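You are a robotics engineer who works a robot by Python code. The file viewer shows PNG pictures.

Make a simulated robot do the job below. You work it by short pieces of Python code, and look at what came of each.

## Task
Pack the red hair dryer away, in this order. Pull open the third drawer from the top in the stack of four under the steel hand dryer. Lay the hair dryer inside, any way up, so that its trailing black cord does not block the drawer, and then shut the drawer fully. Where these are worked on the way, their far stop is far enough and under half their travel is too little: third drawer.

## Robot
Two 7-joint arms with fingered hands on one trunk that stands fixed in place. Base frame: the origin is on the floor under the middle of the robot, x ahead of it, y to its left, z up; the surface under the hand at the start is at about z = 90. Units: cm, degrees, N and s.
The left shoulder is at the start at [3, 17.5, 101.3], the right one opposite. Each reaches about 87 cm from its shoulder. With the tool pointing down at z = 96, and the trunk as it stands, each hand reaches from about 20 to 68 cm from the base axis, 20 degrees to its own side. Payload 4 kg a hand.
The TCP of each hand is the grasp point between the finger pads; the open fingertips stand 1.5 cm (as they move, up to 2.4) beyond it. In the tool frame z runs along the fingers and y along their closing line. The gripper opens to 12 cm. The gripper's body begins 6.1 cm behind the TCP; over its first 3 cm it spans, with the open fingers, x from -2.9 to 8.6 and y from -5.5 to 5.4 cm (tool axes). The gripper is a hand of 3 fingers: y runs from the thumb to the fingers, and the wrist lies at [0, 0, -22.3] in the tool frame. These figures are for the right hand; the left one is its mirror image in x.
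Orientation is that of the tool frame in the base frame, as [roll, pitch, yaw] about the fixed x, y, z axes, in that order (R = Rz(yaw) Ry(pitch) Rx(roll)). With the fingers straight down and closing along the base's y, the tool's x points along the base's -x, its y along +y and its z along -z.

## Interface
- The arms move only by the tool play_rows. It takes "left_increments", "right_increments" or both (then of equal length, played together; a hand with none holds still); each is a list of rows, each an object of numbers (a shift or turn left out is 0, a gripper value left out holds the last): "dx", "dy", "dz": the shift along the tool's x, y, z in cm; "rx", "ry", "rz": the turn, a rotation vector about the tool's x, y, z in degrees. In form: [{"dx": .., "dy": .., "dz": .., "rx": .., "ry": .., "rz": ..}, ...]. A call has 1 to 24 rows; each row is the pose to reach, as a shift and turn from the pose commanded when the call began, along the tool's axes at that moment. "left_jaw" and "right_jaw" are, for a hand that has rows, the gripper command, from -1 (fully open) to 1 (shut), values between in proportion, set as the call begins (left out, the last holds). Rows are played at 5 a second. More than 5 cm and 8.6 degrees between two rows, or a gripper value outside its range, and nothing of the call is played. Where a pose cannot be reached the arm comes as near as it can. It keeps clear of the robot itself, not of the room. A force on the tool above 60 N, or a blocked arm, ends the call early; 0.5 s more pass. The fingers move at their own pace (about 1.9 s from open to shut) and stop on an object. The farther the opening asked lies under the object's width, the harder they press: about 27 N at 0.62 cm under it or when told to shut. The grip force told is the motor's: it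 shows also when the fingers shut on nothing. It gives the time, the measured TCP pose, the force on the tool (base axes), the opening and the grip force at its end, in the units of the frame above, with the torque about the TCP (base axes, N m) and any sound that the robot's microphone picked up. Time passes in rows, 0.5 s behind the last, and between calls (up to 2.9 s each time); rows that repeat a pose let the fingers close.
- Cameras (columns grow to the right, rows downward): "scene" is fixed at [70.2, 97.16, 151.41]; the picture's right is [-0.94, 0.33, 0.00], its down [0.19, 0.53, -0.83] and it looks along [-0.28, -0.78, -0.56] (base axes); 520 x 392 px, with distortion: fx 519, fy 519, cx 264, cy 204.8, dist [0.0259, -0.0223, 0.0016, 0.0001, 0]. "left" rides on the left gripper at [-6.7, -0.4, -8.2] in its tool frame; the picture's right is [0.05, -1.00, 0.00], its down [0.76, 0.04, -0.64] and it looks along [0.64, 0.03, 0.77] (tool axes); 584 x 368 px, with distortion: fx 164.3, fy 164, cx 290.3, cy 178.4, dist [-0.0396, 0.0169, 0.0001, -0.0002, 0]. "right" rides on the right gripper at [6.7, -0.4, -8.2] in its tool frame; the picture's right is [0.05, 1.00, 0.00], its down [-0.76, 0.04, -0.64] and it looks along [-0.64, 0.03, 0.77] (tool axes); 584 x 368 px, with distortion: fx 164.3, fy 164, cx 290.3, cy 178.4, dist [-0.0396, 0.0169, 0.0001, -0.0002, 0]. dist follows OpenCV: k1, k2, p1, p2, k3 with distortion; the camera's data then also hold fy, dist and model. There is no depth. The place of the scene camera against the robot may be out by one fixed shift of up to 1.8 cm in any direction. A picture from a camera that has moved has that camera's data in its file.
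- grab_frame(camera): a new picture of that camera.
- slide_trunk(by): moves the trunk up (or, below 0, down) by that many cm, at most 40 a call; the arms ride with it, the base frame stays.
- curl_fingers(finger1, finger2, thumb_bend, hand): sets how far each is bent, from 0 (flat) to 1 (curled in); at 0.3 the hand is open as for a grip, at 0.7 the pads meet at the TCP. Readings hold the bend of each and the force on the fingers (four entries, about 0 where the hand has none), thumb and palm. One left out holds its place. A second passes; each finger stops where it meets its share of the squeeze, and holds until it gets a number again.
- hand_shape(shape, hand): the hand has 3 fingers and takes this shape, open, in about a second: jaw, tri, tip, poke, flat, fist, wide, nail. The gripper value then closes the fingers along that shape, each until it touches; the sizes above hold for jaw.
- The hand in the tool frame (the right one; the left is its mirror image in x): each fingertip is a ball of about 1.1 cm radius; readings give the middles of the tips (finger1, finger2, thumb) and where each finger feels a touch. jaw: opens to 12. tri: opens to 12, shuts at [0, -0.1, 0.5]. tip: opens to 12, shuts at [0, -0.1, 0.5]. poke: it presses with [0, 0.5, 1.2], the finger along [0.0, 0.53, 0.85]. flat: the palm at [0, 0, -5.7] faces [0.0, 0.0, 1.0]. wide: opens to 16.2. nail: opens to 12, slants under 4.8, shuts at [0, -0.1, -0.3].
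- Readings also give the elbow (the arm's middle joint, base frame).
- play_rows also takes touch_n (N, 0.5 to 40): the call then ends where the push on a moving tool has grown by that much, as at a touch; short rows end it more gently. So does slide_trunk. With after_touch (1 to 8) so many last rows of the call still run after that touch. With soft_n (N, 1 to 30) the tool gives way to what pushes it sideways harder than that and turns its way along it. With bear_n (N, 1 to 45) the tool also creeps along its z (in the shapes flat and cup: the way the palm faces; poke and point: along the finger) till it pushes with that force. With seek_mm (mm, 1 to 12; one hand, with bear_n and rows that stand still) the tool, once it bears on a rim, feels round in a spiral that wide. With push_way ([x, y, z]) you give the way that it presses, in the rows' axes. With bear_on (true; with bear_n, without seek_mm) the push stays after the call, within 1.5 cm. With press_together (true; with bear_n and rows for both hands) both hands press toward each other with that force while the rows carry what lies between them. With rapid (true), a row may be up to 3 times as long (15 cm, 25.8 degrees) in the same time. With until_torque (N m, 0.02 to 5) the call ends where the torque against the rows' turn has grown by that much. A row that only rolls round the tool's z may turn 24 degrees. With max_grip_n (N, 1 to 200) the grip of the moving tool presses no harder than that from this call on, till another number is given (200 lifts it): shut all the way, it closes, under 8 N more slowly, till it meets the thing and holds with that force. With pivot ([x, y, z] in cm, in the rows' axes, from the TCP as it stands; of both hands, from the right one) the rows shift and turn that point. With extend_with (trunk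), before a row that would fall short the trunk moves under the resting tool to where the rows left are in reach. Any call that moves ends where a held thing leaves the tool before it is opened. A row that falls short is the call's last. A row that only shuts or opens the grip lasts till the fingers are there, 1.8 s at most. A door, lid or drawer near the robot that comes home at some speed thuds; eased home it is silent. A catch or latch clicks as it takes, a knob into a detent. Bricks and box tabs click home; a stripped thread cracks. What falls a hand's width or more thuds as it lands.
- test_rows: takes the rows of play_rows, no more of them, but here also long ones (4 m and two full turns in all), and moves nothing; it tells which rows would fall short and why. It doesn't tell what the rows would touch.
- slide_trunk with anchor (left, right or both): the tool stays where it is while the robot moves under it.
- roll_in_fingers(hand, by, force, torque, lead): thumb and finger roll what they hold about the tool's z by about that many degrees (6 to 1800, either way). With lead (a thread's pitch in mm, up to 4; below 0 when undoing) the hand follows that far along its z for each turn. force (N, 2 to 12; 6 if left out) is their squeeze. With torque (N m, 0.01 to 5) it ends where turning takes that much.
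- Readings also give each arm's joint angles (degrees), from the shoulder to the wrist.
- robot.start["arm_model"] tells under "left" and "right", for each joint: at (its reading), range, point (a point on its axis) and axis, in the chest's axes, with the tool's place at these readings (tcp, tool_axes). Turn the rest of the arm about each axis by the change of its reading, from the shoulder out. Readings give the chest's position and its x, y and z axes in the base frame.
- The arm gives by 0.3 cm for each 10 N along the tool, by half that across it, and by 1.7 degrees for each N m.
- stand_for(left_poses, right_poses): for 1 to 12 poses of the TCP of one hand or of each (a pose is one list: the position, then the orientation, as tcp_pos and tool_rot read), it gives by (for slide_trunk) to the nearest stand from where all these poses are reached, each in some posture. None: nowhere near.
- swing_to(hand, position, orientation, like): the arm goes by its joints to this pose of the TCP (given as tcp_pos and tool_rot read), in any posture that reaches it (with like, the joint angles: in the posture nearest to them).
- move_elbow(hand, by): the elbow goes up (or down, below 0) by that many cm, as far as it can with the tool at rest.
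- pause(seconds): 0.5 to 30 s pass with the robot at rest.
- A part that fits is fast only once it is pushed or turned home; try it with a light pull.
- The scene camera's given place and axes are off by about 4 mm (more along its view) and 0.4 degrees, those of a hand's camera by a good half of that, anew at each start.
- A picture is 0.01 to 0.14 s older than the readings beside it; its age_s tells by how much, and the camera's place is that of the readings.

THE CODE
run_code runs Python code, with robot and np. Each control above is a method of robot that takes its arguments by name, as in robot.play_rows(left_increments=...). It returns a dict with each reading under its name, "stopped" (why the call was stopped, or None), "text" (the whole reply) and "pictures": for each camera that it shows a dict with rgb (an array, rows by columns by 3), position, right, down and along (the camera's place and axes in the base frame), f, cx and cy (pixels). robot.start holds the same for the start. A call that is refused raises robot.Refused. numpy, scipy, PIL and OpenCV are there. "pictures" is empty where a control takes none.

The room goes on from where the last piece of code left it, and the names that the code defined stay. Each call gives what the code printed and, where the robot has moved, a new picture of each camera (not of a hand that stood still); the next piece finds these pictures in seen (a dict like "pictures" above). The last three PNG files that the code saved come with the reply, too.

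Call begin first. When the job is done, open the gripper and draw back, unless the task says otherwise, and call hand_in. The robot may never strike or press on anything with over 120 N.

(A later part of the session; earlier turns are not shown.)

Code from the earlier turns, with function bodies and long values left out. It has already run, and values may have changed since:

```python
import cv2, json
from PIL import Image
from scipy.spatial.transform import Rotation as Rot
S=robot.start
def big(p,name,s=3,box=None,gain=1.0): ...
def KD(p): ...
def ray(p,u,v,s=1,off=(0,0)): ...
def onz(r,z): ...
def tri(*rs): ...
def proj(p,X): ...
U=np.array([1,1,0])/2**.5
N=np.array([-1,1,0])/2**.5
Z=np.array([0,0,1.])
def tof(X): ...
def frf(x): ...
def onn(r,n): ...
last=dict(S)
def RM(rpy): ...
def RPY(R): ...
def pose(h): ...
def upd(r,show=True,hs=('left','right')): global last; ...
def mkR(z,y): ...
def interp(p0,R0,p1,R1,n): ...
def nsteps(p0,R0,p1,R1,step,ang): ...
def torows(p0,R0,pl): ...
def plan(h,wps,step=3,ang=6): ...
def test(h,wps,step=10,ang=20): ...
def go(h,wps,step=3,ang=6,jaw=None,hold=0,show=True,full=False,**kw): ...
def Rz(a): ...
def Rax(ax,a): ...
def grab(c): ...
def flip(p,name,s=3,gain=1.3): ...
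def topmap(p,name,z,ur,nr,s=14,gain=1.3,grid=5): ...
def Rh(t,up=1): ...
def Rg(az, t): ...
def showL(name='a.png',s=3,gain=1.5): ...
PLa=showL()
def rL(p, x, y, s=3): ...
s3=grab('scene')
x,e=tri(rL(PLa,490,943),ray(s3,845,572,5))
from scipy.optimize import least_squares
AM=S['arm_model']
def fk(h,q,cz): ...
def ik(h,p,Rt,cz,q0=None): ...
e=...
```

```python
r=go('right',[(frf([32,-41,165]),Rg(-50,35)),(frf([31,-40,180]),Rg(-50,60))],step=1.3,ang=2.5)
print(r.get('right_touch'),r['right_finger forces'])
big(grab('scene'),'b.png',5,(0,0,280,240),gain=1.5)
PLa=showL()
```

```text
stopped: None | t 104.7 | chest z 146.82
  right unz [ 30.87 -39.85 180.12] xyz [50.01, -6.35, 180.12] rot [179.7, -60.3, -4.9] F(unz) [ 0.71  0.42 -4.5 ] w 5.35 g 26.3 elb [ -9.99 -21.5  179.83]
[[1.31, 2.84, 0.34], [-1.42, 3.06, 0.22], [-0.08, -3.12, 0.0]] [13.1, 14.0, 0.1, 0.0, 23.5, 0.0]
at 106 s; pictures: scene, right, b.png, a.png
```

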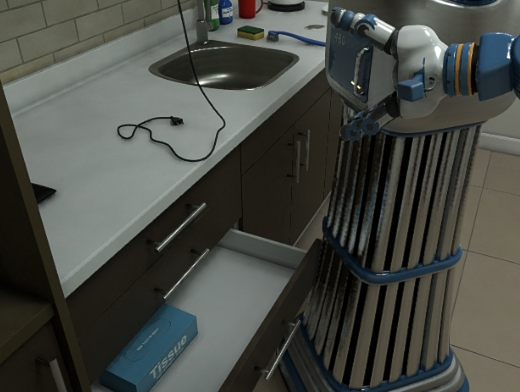

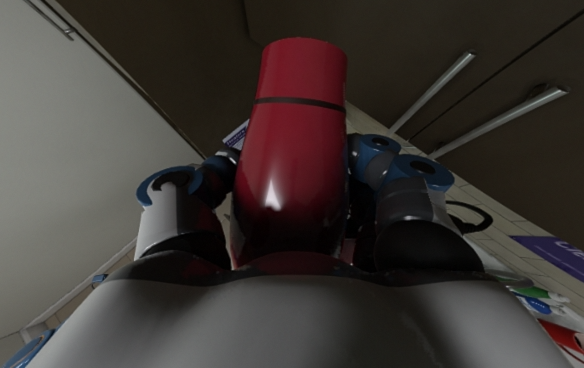

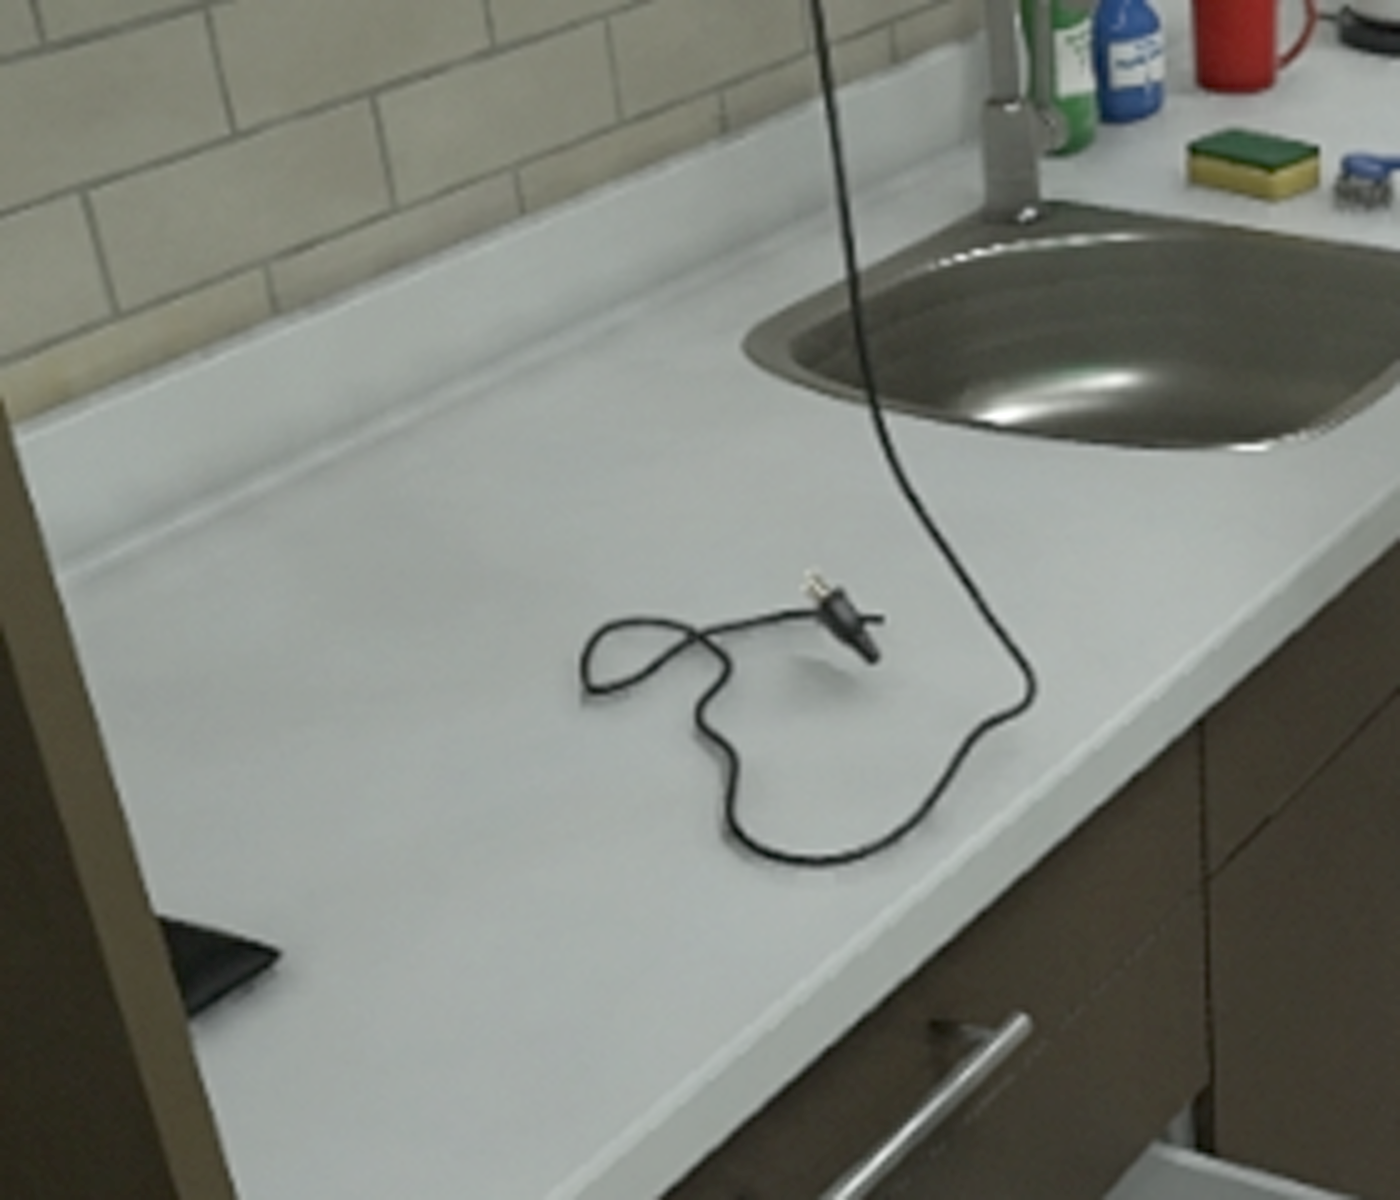

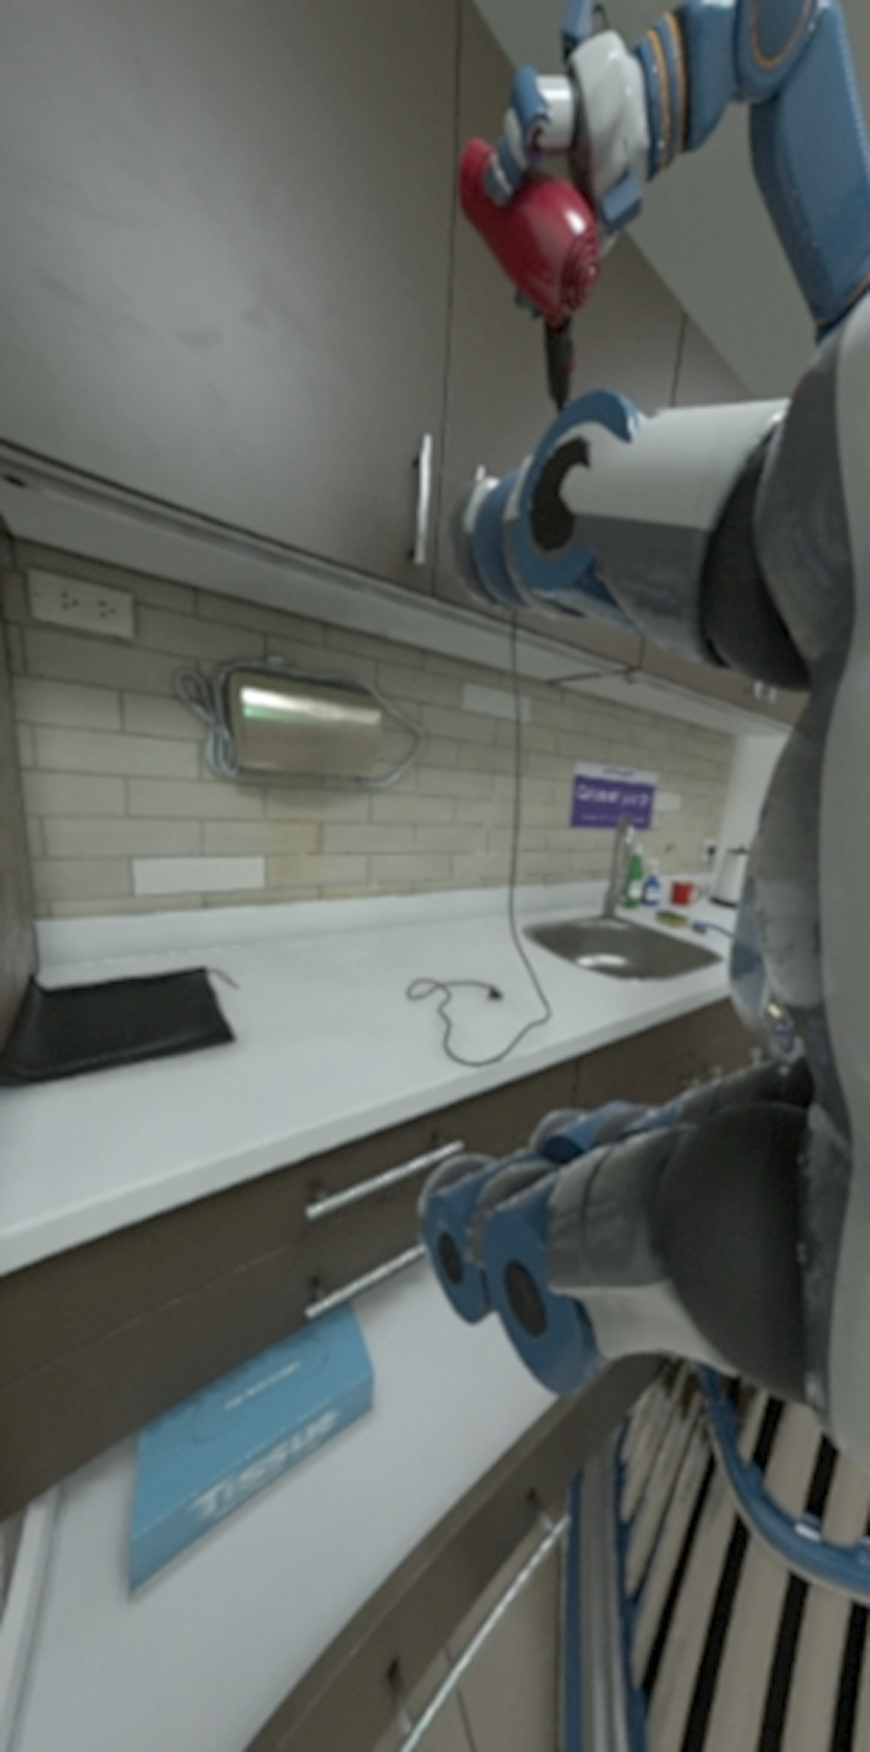

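```python
ims=[]
for i in range(6):
    r=robot.pause(seconds=0.7);upd(r,False)
    p=grab('scene');ims.append(cv2.resize(p['rgb'][95:175,105:235],None,fx=5,fy=5,interpolation=cv2.INTER_CUBIC))
    print([ (k,r[k]) for k in r if 'sound' in k or 'mean' in k])
Image.fromarray(np.vstack([np.hstack(ims[i:i+2]) for i in (0,2,4)])).save('a.png')
print(r['text'][-400:])
```

```text
[('left_mean force', [0.04, 0.01, 0.12]), ('right_mean force', [-0.01, -0.28, -3.94])]
[('left_mean force', [-0.11, 0.01, -0.1]), ('right_mean force', [-0.12, -0.09, -3.74])]
[('left_mean force', [0.26, 0.25, 0.06]), ('right_mean force', [0.15, -0.1, -3.92])]
[('left_mean force', [-0.18, 0.2, 0.17]), ('right_mean force', [0.16, -0.03, -4.17])]
[('left_mean force', [-0.16, 0.18, -0.1]), ('right_mean force', [0.13, -0.17, -3.76])]
[('left_mean force', [-0.1, 0.09, 0.06]), ('right_mean force', [0.11, 0.06, -3.99])]
ngertips: [[1.59, 3.64, 0.43], [-1.44, 3.63, 0.44], [0.02, -3.92, 0.33]]
right_touch: [[1.48, 2.79, 0.29], [-1.33, 3.0, 0.19], [-0.17, -3.2, 0.03]]
right_joint angles: [-63.3, 8.6, -22.2, 79.9, -55.6, 61.9, 139.6]
right_elbow: [7.87, -22.35, 179.91]
trunk travel left (down, up): [-53.2, 0.8]
chest position: [0.11, 0.04, 146.82]
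chest axes: [[1.0, 0.0, -0.0005], [0.0, 1.0, 0.0], [0.0005, 0.0, 1.0]]
at 111 s; pictures: scene, a.png
```

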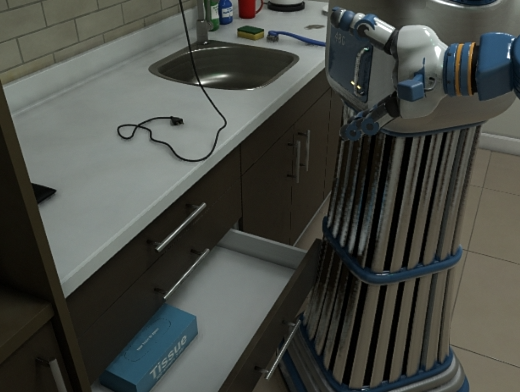

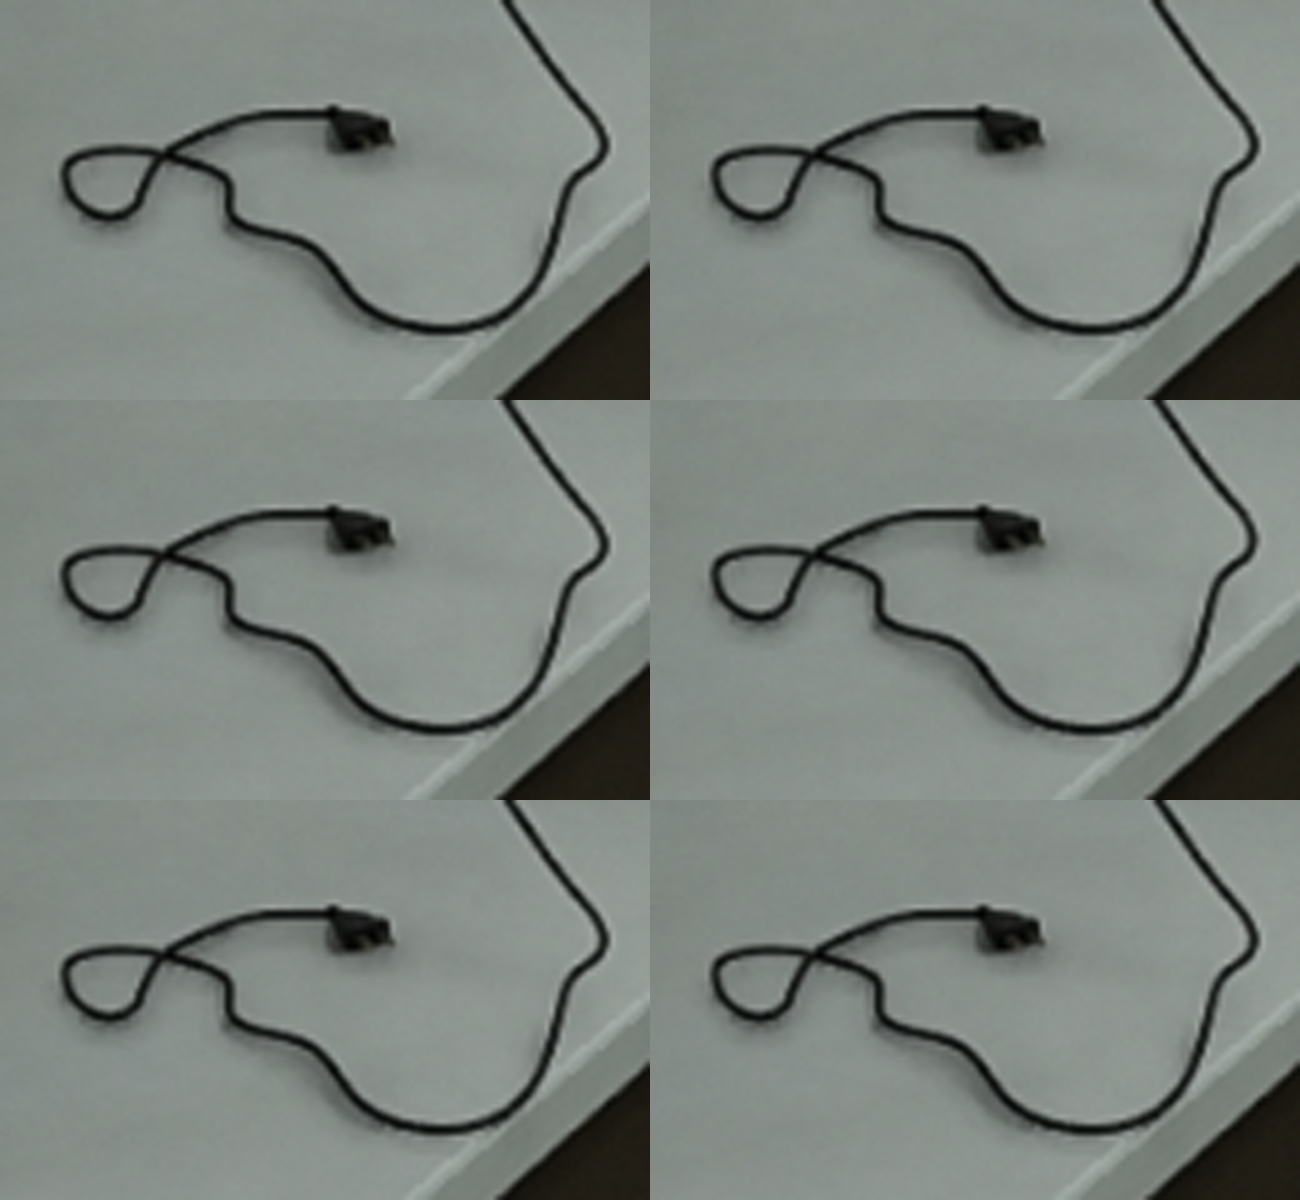

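```python
w=[(frf([33,-38,190]),Rg(-35,78)),(frf([34,-37,198]),Rg(-20,92))]
r=test('right',w,step=4,ang=8)
if 'every row is in reach' in r:
    r=go('right',w,step=0.9,ang=2,hold=3)
    print(r.get('right_touch'),r['right_finger forces'])
    upd(robot.pause(seconds=1.5),False)
    s4=grab('scene');big(s4,'b.png',5,(0,0,280,240),gain=1.5)
    PLa=showL()
```

```text
every row is in reach
right fingertips at the last pose, as now bent (base frame): [[52.1, -5.3, 199.5], [52.2, -5.3, 196.5], [48.9, 1.5, 197.9]]
stopped: None | t 116.3 | chest z 146.82
  right unz [ 34.05 -37.17 197.92] xyz [50.36, -2.21, 197.92] rot [-12.2, -88.0, -143.3] F(unz) [-0.14  0.   -4.1 ] w 5.33 g 26.8 elb [-11.22 -22.55 179.63]
stopped: None | t 117.1 | chest z 146.82
  right unz [ 34.06 -36.96 197.99] xyz [50.22, -2.05, 197.99] rot [7.8, -88.0, -162.6] F(unz) [ 0.49  0.21 -4.9 ] w 5.33 g 27.1 elb [-11.38 -22.35 179.46]
[[1.4, 2.71, 0.29], [-1.41, 2.91, 0.08], [-0.08, -3.18, -0.03]] [12.1, 12.9, 0.0, 0.0, 23.5, 0.0]
at 119 s; pictures: scene, right, b.png, a.png
```

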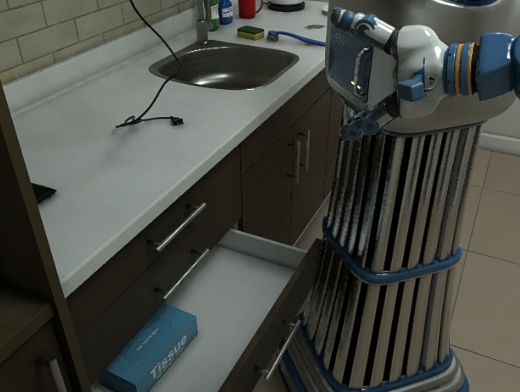

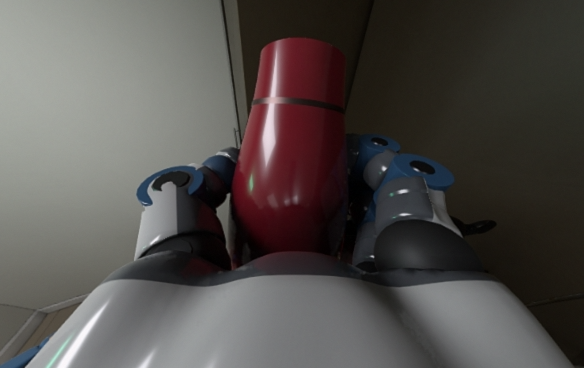

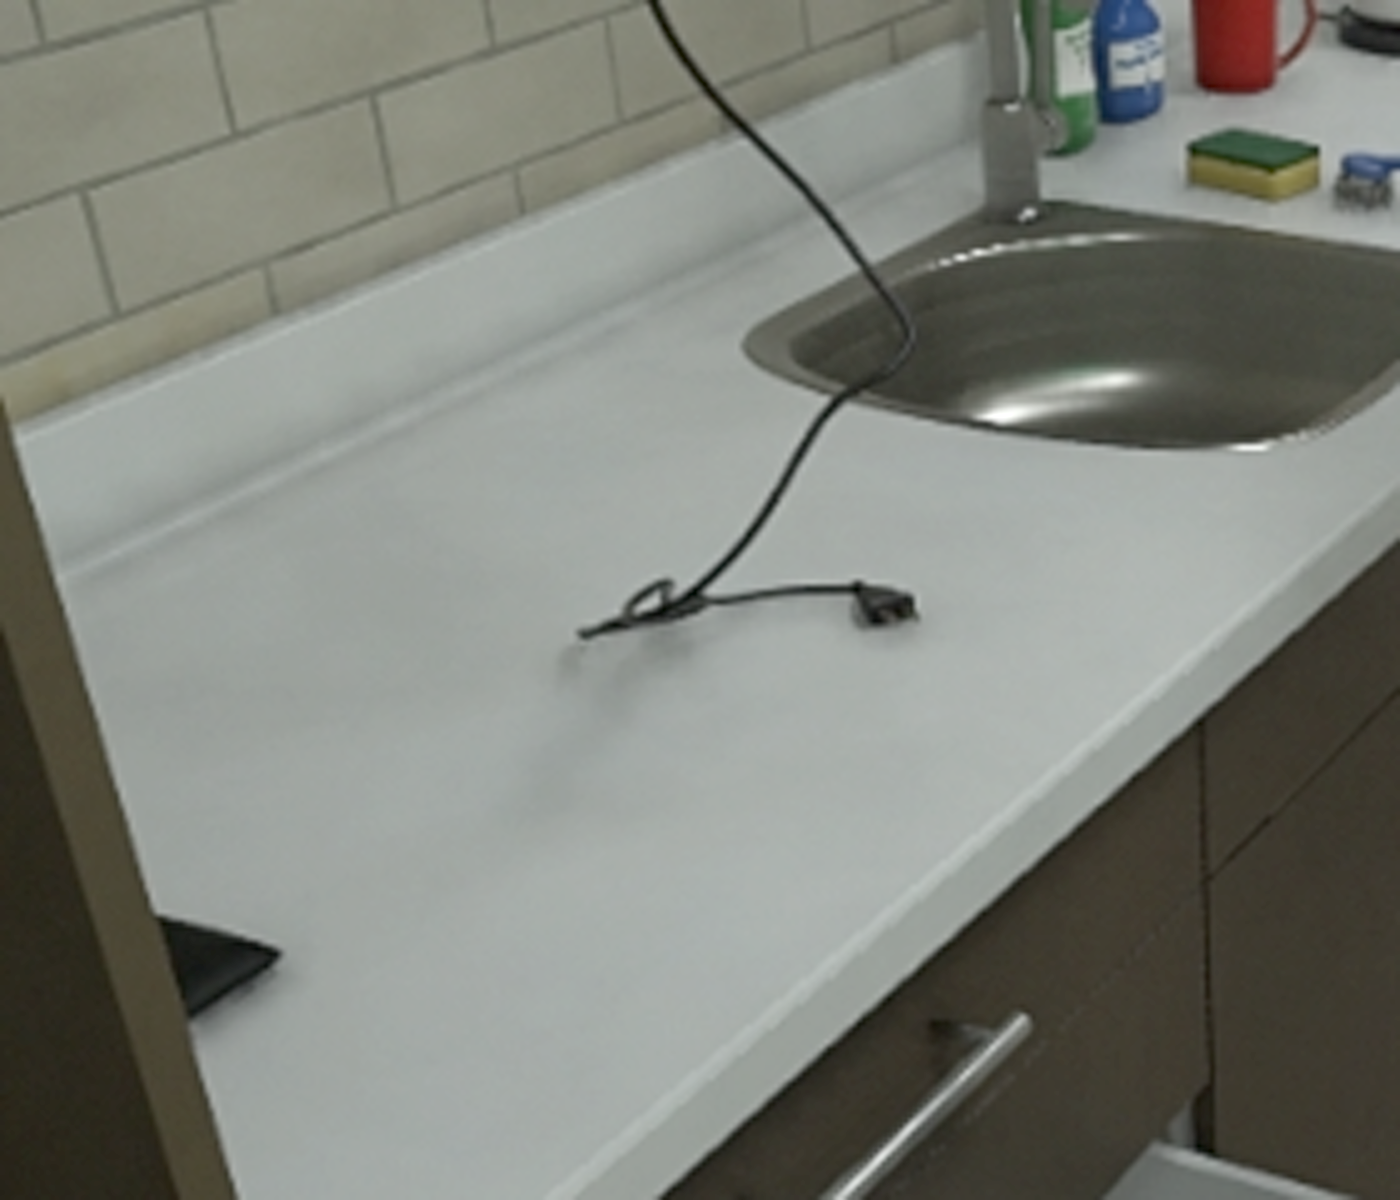

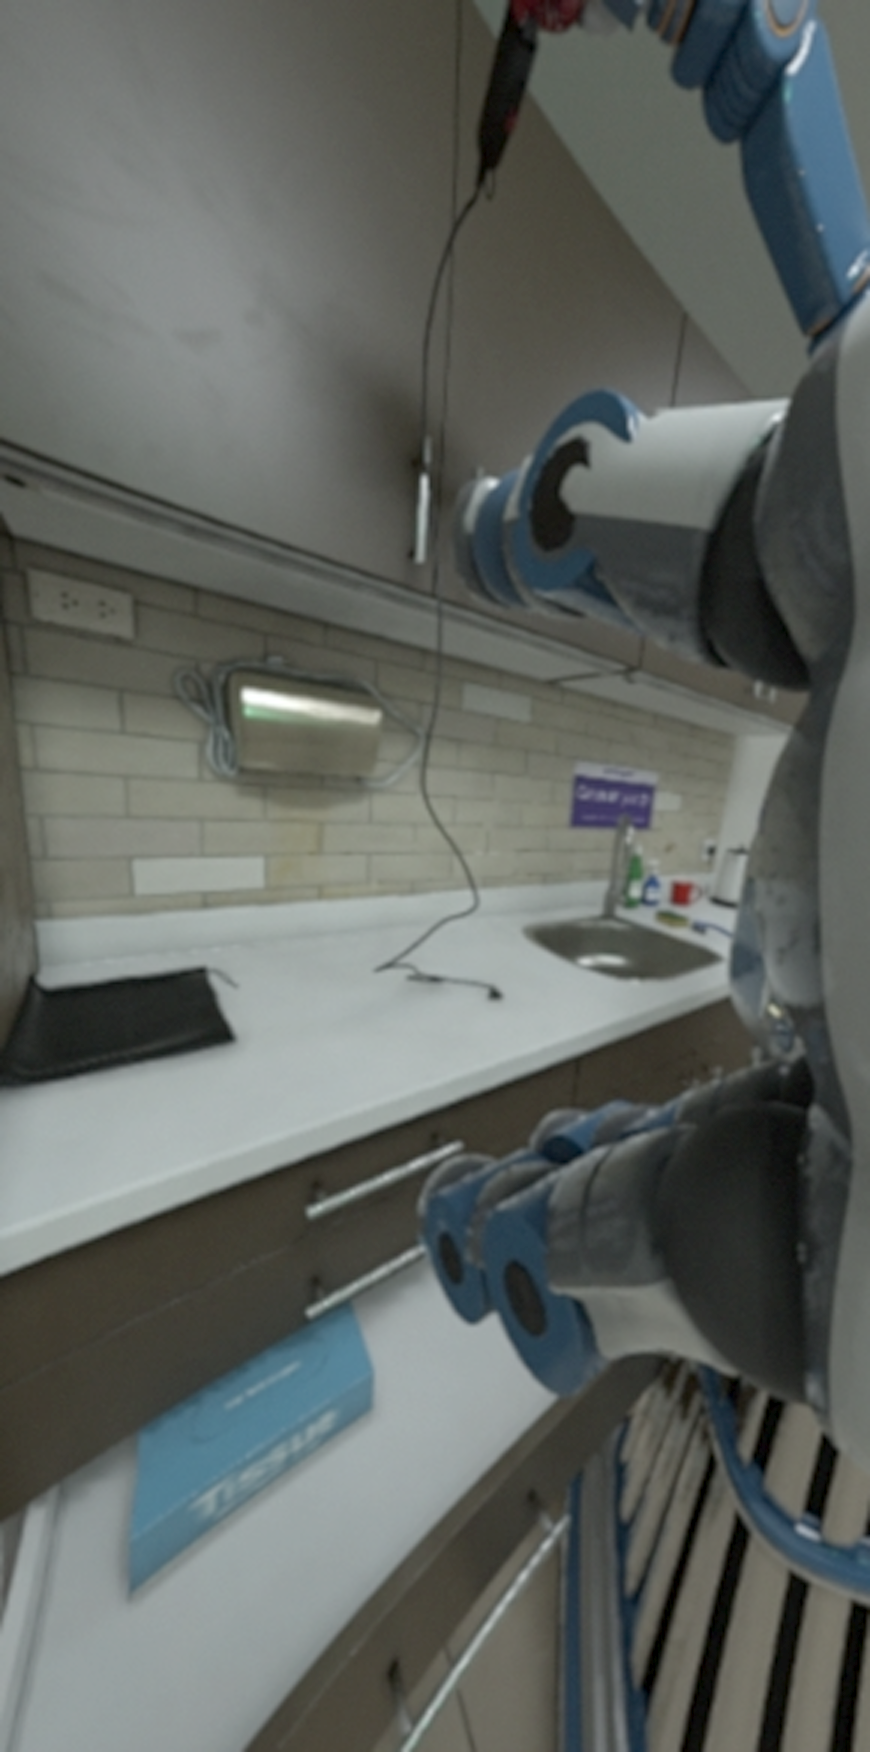

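```python
def Rgr(az,t,roll): return Rg(az,t)@Rz(-roll)
w=[(frf([32,-40,207]),Rgr(-25,108,35))]
r=test('right',w,step=4,ang=8)
if 'every row is in reach' in r:
    r=go('right',w,step=0.6,ang=1.8,touch_n=8)
    print(r.get('right_touch'),r['right_finger forces'],r['right_joint angles'])
    upd(robot.pause(seconds=2),False)
    s4=grab('scene');big(s4,'b.png',5,(0,0,280,240),gain=1.5)
    PLa=showL()
```

```text
every row is in reach
right fingertips at the last pose, as now bent (base frame): [[50.9, -7.8, 210.2], [52.2, -9.3, 207.9], [50.6, -2.4, 205.0]]
stopped: None | t 123.5 | chest z 146.82
  right unz [ 31.94 -39.96 206.87] xyz [50.84, -5.67, 206.87] rot [60.5, -51.4, 133.6] F(unz) [-0.85  0.99 -3.9 ] w 5.29 g 27.1 elb [ -8.52 -22.83 179.28]
[[1.42, 2.81, 0.23], [-1.34, 2.94, 0.06], [-0.02, -3.07, -0.11]] [11.8, 13.2, 0.0, 0.1, 26.7, 0.0] [-48.2, 10.9, -12.5, 53.9, -37.7, 19.3, 72.4]
at 126 s; pictures: scene, right, b.png, a.png
```

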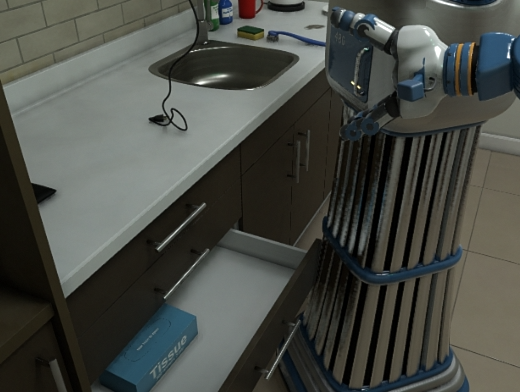

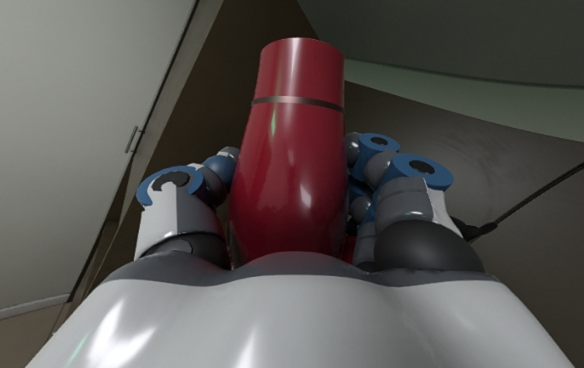

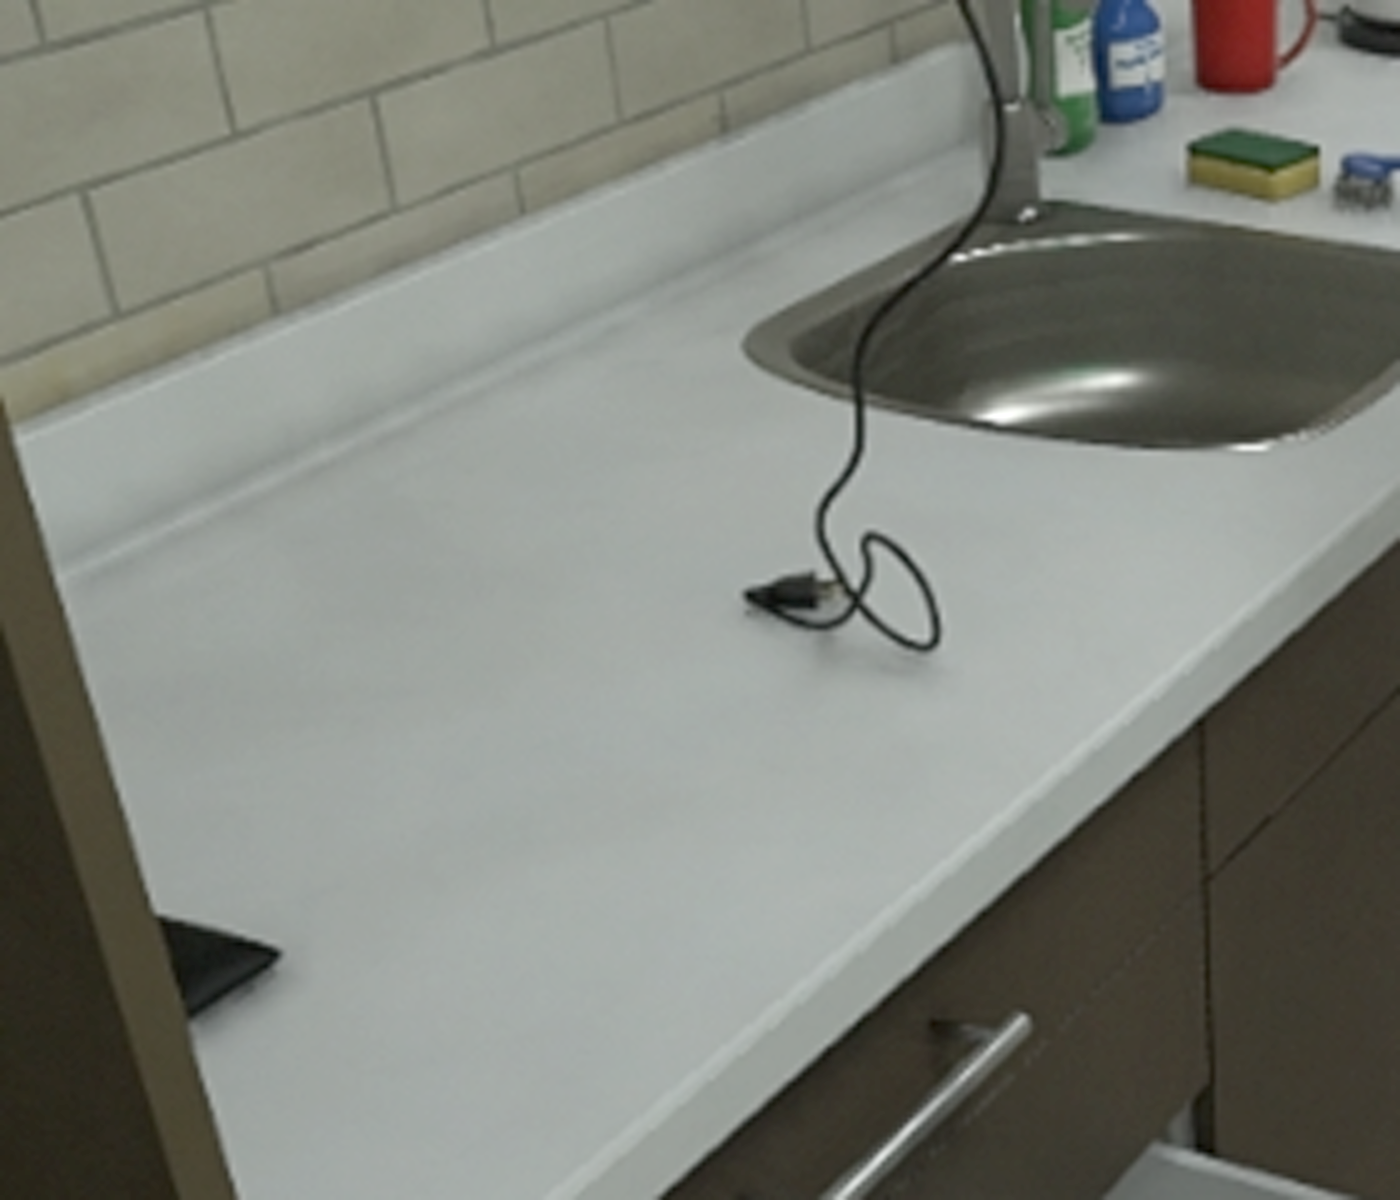

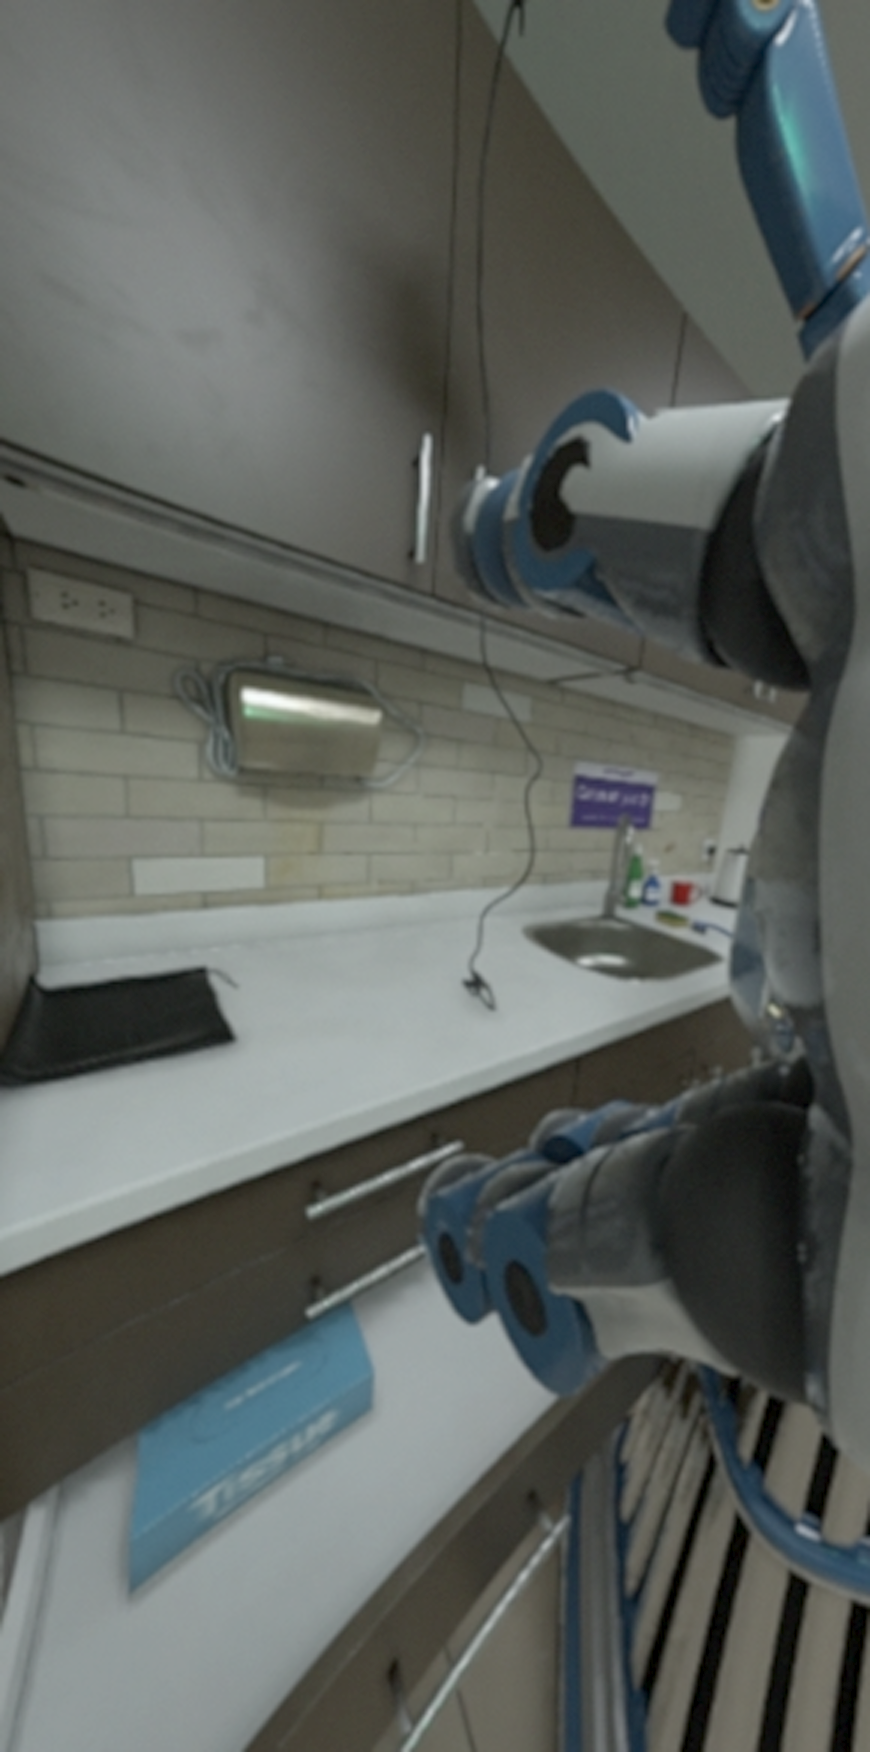

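```python
Pc=grab('right');big(Pc,'a.png',3,gain=1.7)
print('ceiling',[tof(onn(ray(Pc,*a),-103)) for a in [(360,64),(450,74),(570,90)]])
print('cab top',[tof(onn(ray(Pc,*a),-69)) for a in [(360,88),(450,110),(570,148)]])
for G_,a in [((24,-36,218),(-25,130,50)),((22,-34,221),(-25,138,55)),((20,-32,223),(-25,145,60)),((22,-16,222),(-5,140,55))]:
    R_=Rgr(*a);q,e=ik('right',frf(G_),R_,147.2)
    loc=np.array([-4.2*np.cos(np.radians(25)),16.5,-4.2*np.sin(np.radians(25))])
    print(G_,a,q.round(0),round(e,2),'cord start',tof(frf(G_)+R_@loc))
print('now',tof(pose('right')[0]+pose('right')[1]@loc))
```

```text
ceiling [array([  95.36, -103.  ,  256.37]), array([  55.08, -103.  ,  258.48]), array([  29.62, -103.  ,  257.34])]
cab top [array([ 56.43, -69.  , 227.89]), array([ 36.22, -69.  , 228.82]), array([ 23.03, -69.  , 227.71])]
(24, -36, 218) (-25, 130, 50) [-68.   9. -33.  49. -66.   5.  86.] 0.01 cord start [ 11.12 -44.91 224.67]
(22, -34, 221) (-25, 138, 55) [ -39.   10.   10.   47. -121.   10.  123.] 0.01 cord start [  7.97 -41.34 227.26]
(20, -32, 223) (-25, 145, 60) [-90.  17. -70.  46. -13. -10.  41.] 0.01 cord start [  5.   -37.75 228.65]
(22, -16, 222) (-5, 140, 55) [ -59.    9.   11.   53. -123.   16.  129.] 0.01 cord start [ 11.12 -27.68 227.92]
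now [ 22.01 -52.61 212.31]
at 126 s; pictures: a.png
```

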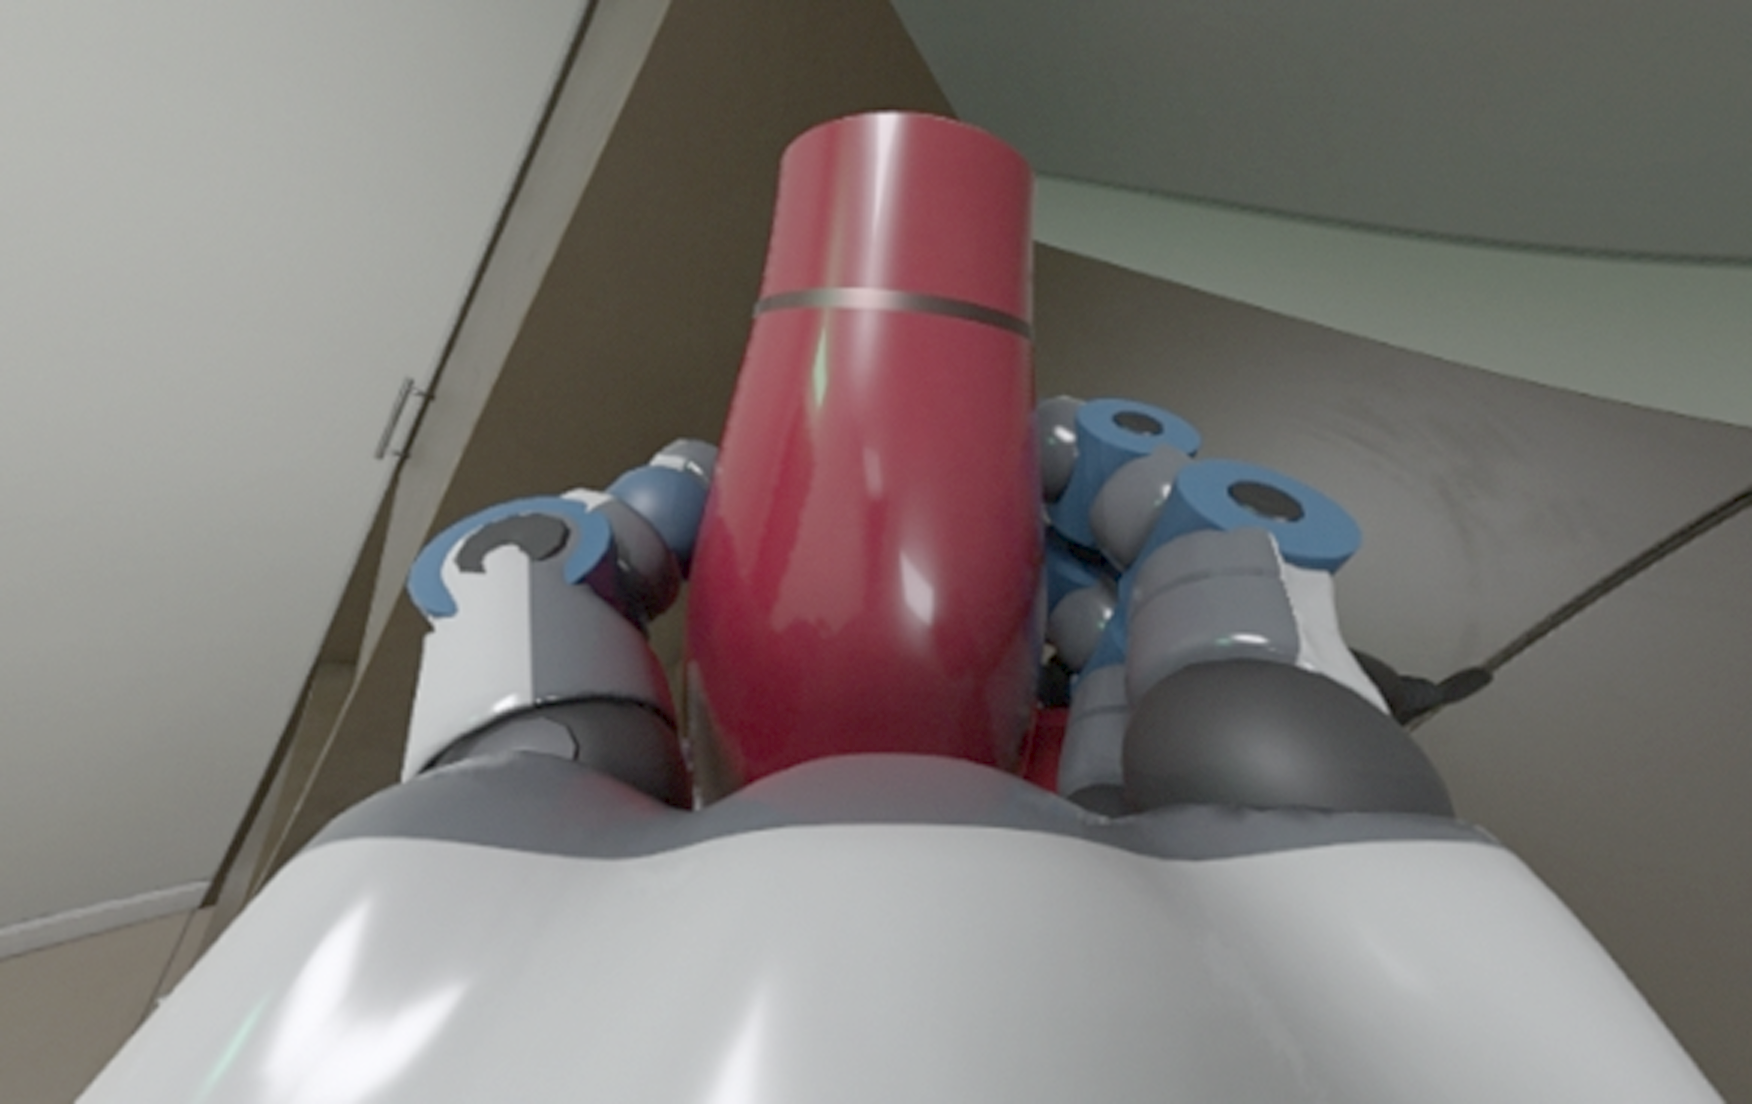

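```python
def Rc(az,t):
    # left hand, camera on top; fingers along azimuth az, t below horizontal
    d=U*np.cos(np.radians(az))+N*np.sin(np.radians(az))
    z=d*np.cos(np.radians(t))-Z*np.sin(np.radians(t))
    return mkR(z,np.cross(Z,d))
print(last['left_joint angles'],tof(Rc(-90,0).T))
w=[(frf([48,-18,120]),Rc(-110,0)),(frf([40,-36,118]),Rc(-115,0))]
r=test('left',w+[(frf([20,-53,112]),Rc(-115,0))],step=6,ang=12)
if 'every row is in reach' in r:
    r=go('left',w,step=3,ang=5);print(last['left_joint angles'])
    A1=grab('left');big(A1,'a.png',3,gain=1.5)
    r=go('left',[(frf([24,-33,118]),Rc(-100,0))],step=2.5,ang=5)
    A2=grab('left');big(A2,'b.png',3,gain=1.5)
    s5=grab('scene')
```

```text
[103.6, 60.9, 58.5, 104.9, 20.6, 48.0, 50.1] [[ 0.  0. -1.]
 [ 1. -0.  0.]
 [ 0. -1.  0.]]
every row is in reach
left fingertips at the last pose, as now bent (base frame): [[58.3, -21.4, 113.5], [58.4, -21.4, 110.5], [44.9, -26.0, 111.9]]
stopped: None | t 131.2 | chest z 146.9
  left unz [ 42.33 -30.92 118.46] xyz [51.8, 8.07, 118.46] rot [-26.3, 89.9, -94.8] F(unz) [-0.49 -0.07  0.4 ] w 11.85 g 0.1 elb [ 41.13  17.22 127.96]
stopped: None | t 132.2 | chest z 146.9
  left unz [ 40.09 -36.06 118.12] xyz [53.84, 2.85, 118.12] rot [128.5, 89.9, 58.3] F(unz) [-0.21 -0.07 -0.1 ] w 11.85 g 0.1 elb [ 41.49  12.93 127.09]
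[62.7, 107.7, 66.5, 84.6, -17.0, 37.1, -22.3]
stopped: None | t 134.7 | chest z 147.1
  left unz [ 23.84 -33.01 117.8 ] xyz [40.2, -6.49, 117.8] rot [-17.0, 89.8, -71.9] F(unz) [ 0.07 -0.21 -0.7 ] w 11.85 g 0.1 elb [ 32.41  19.36 120.78]
at 135 s; pictures: scene, left, a.png, b.png
```

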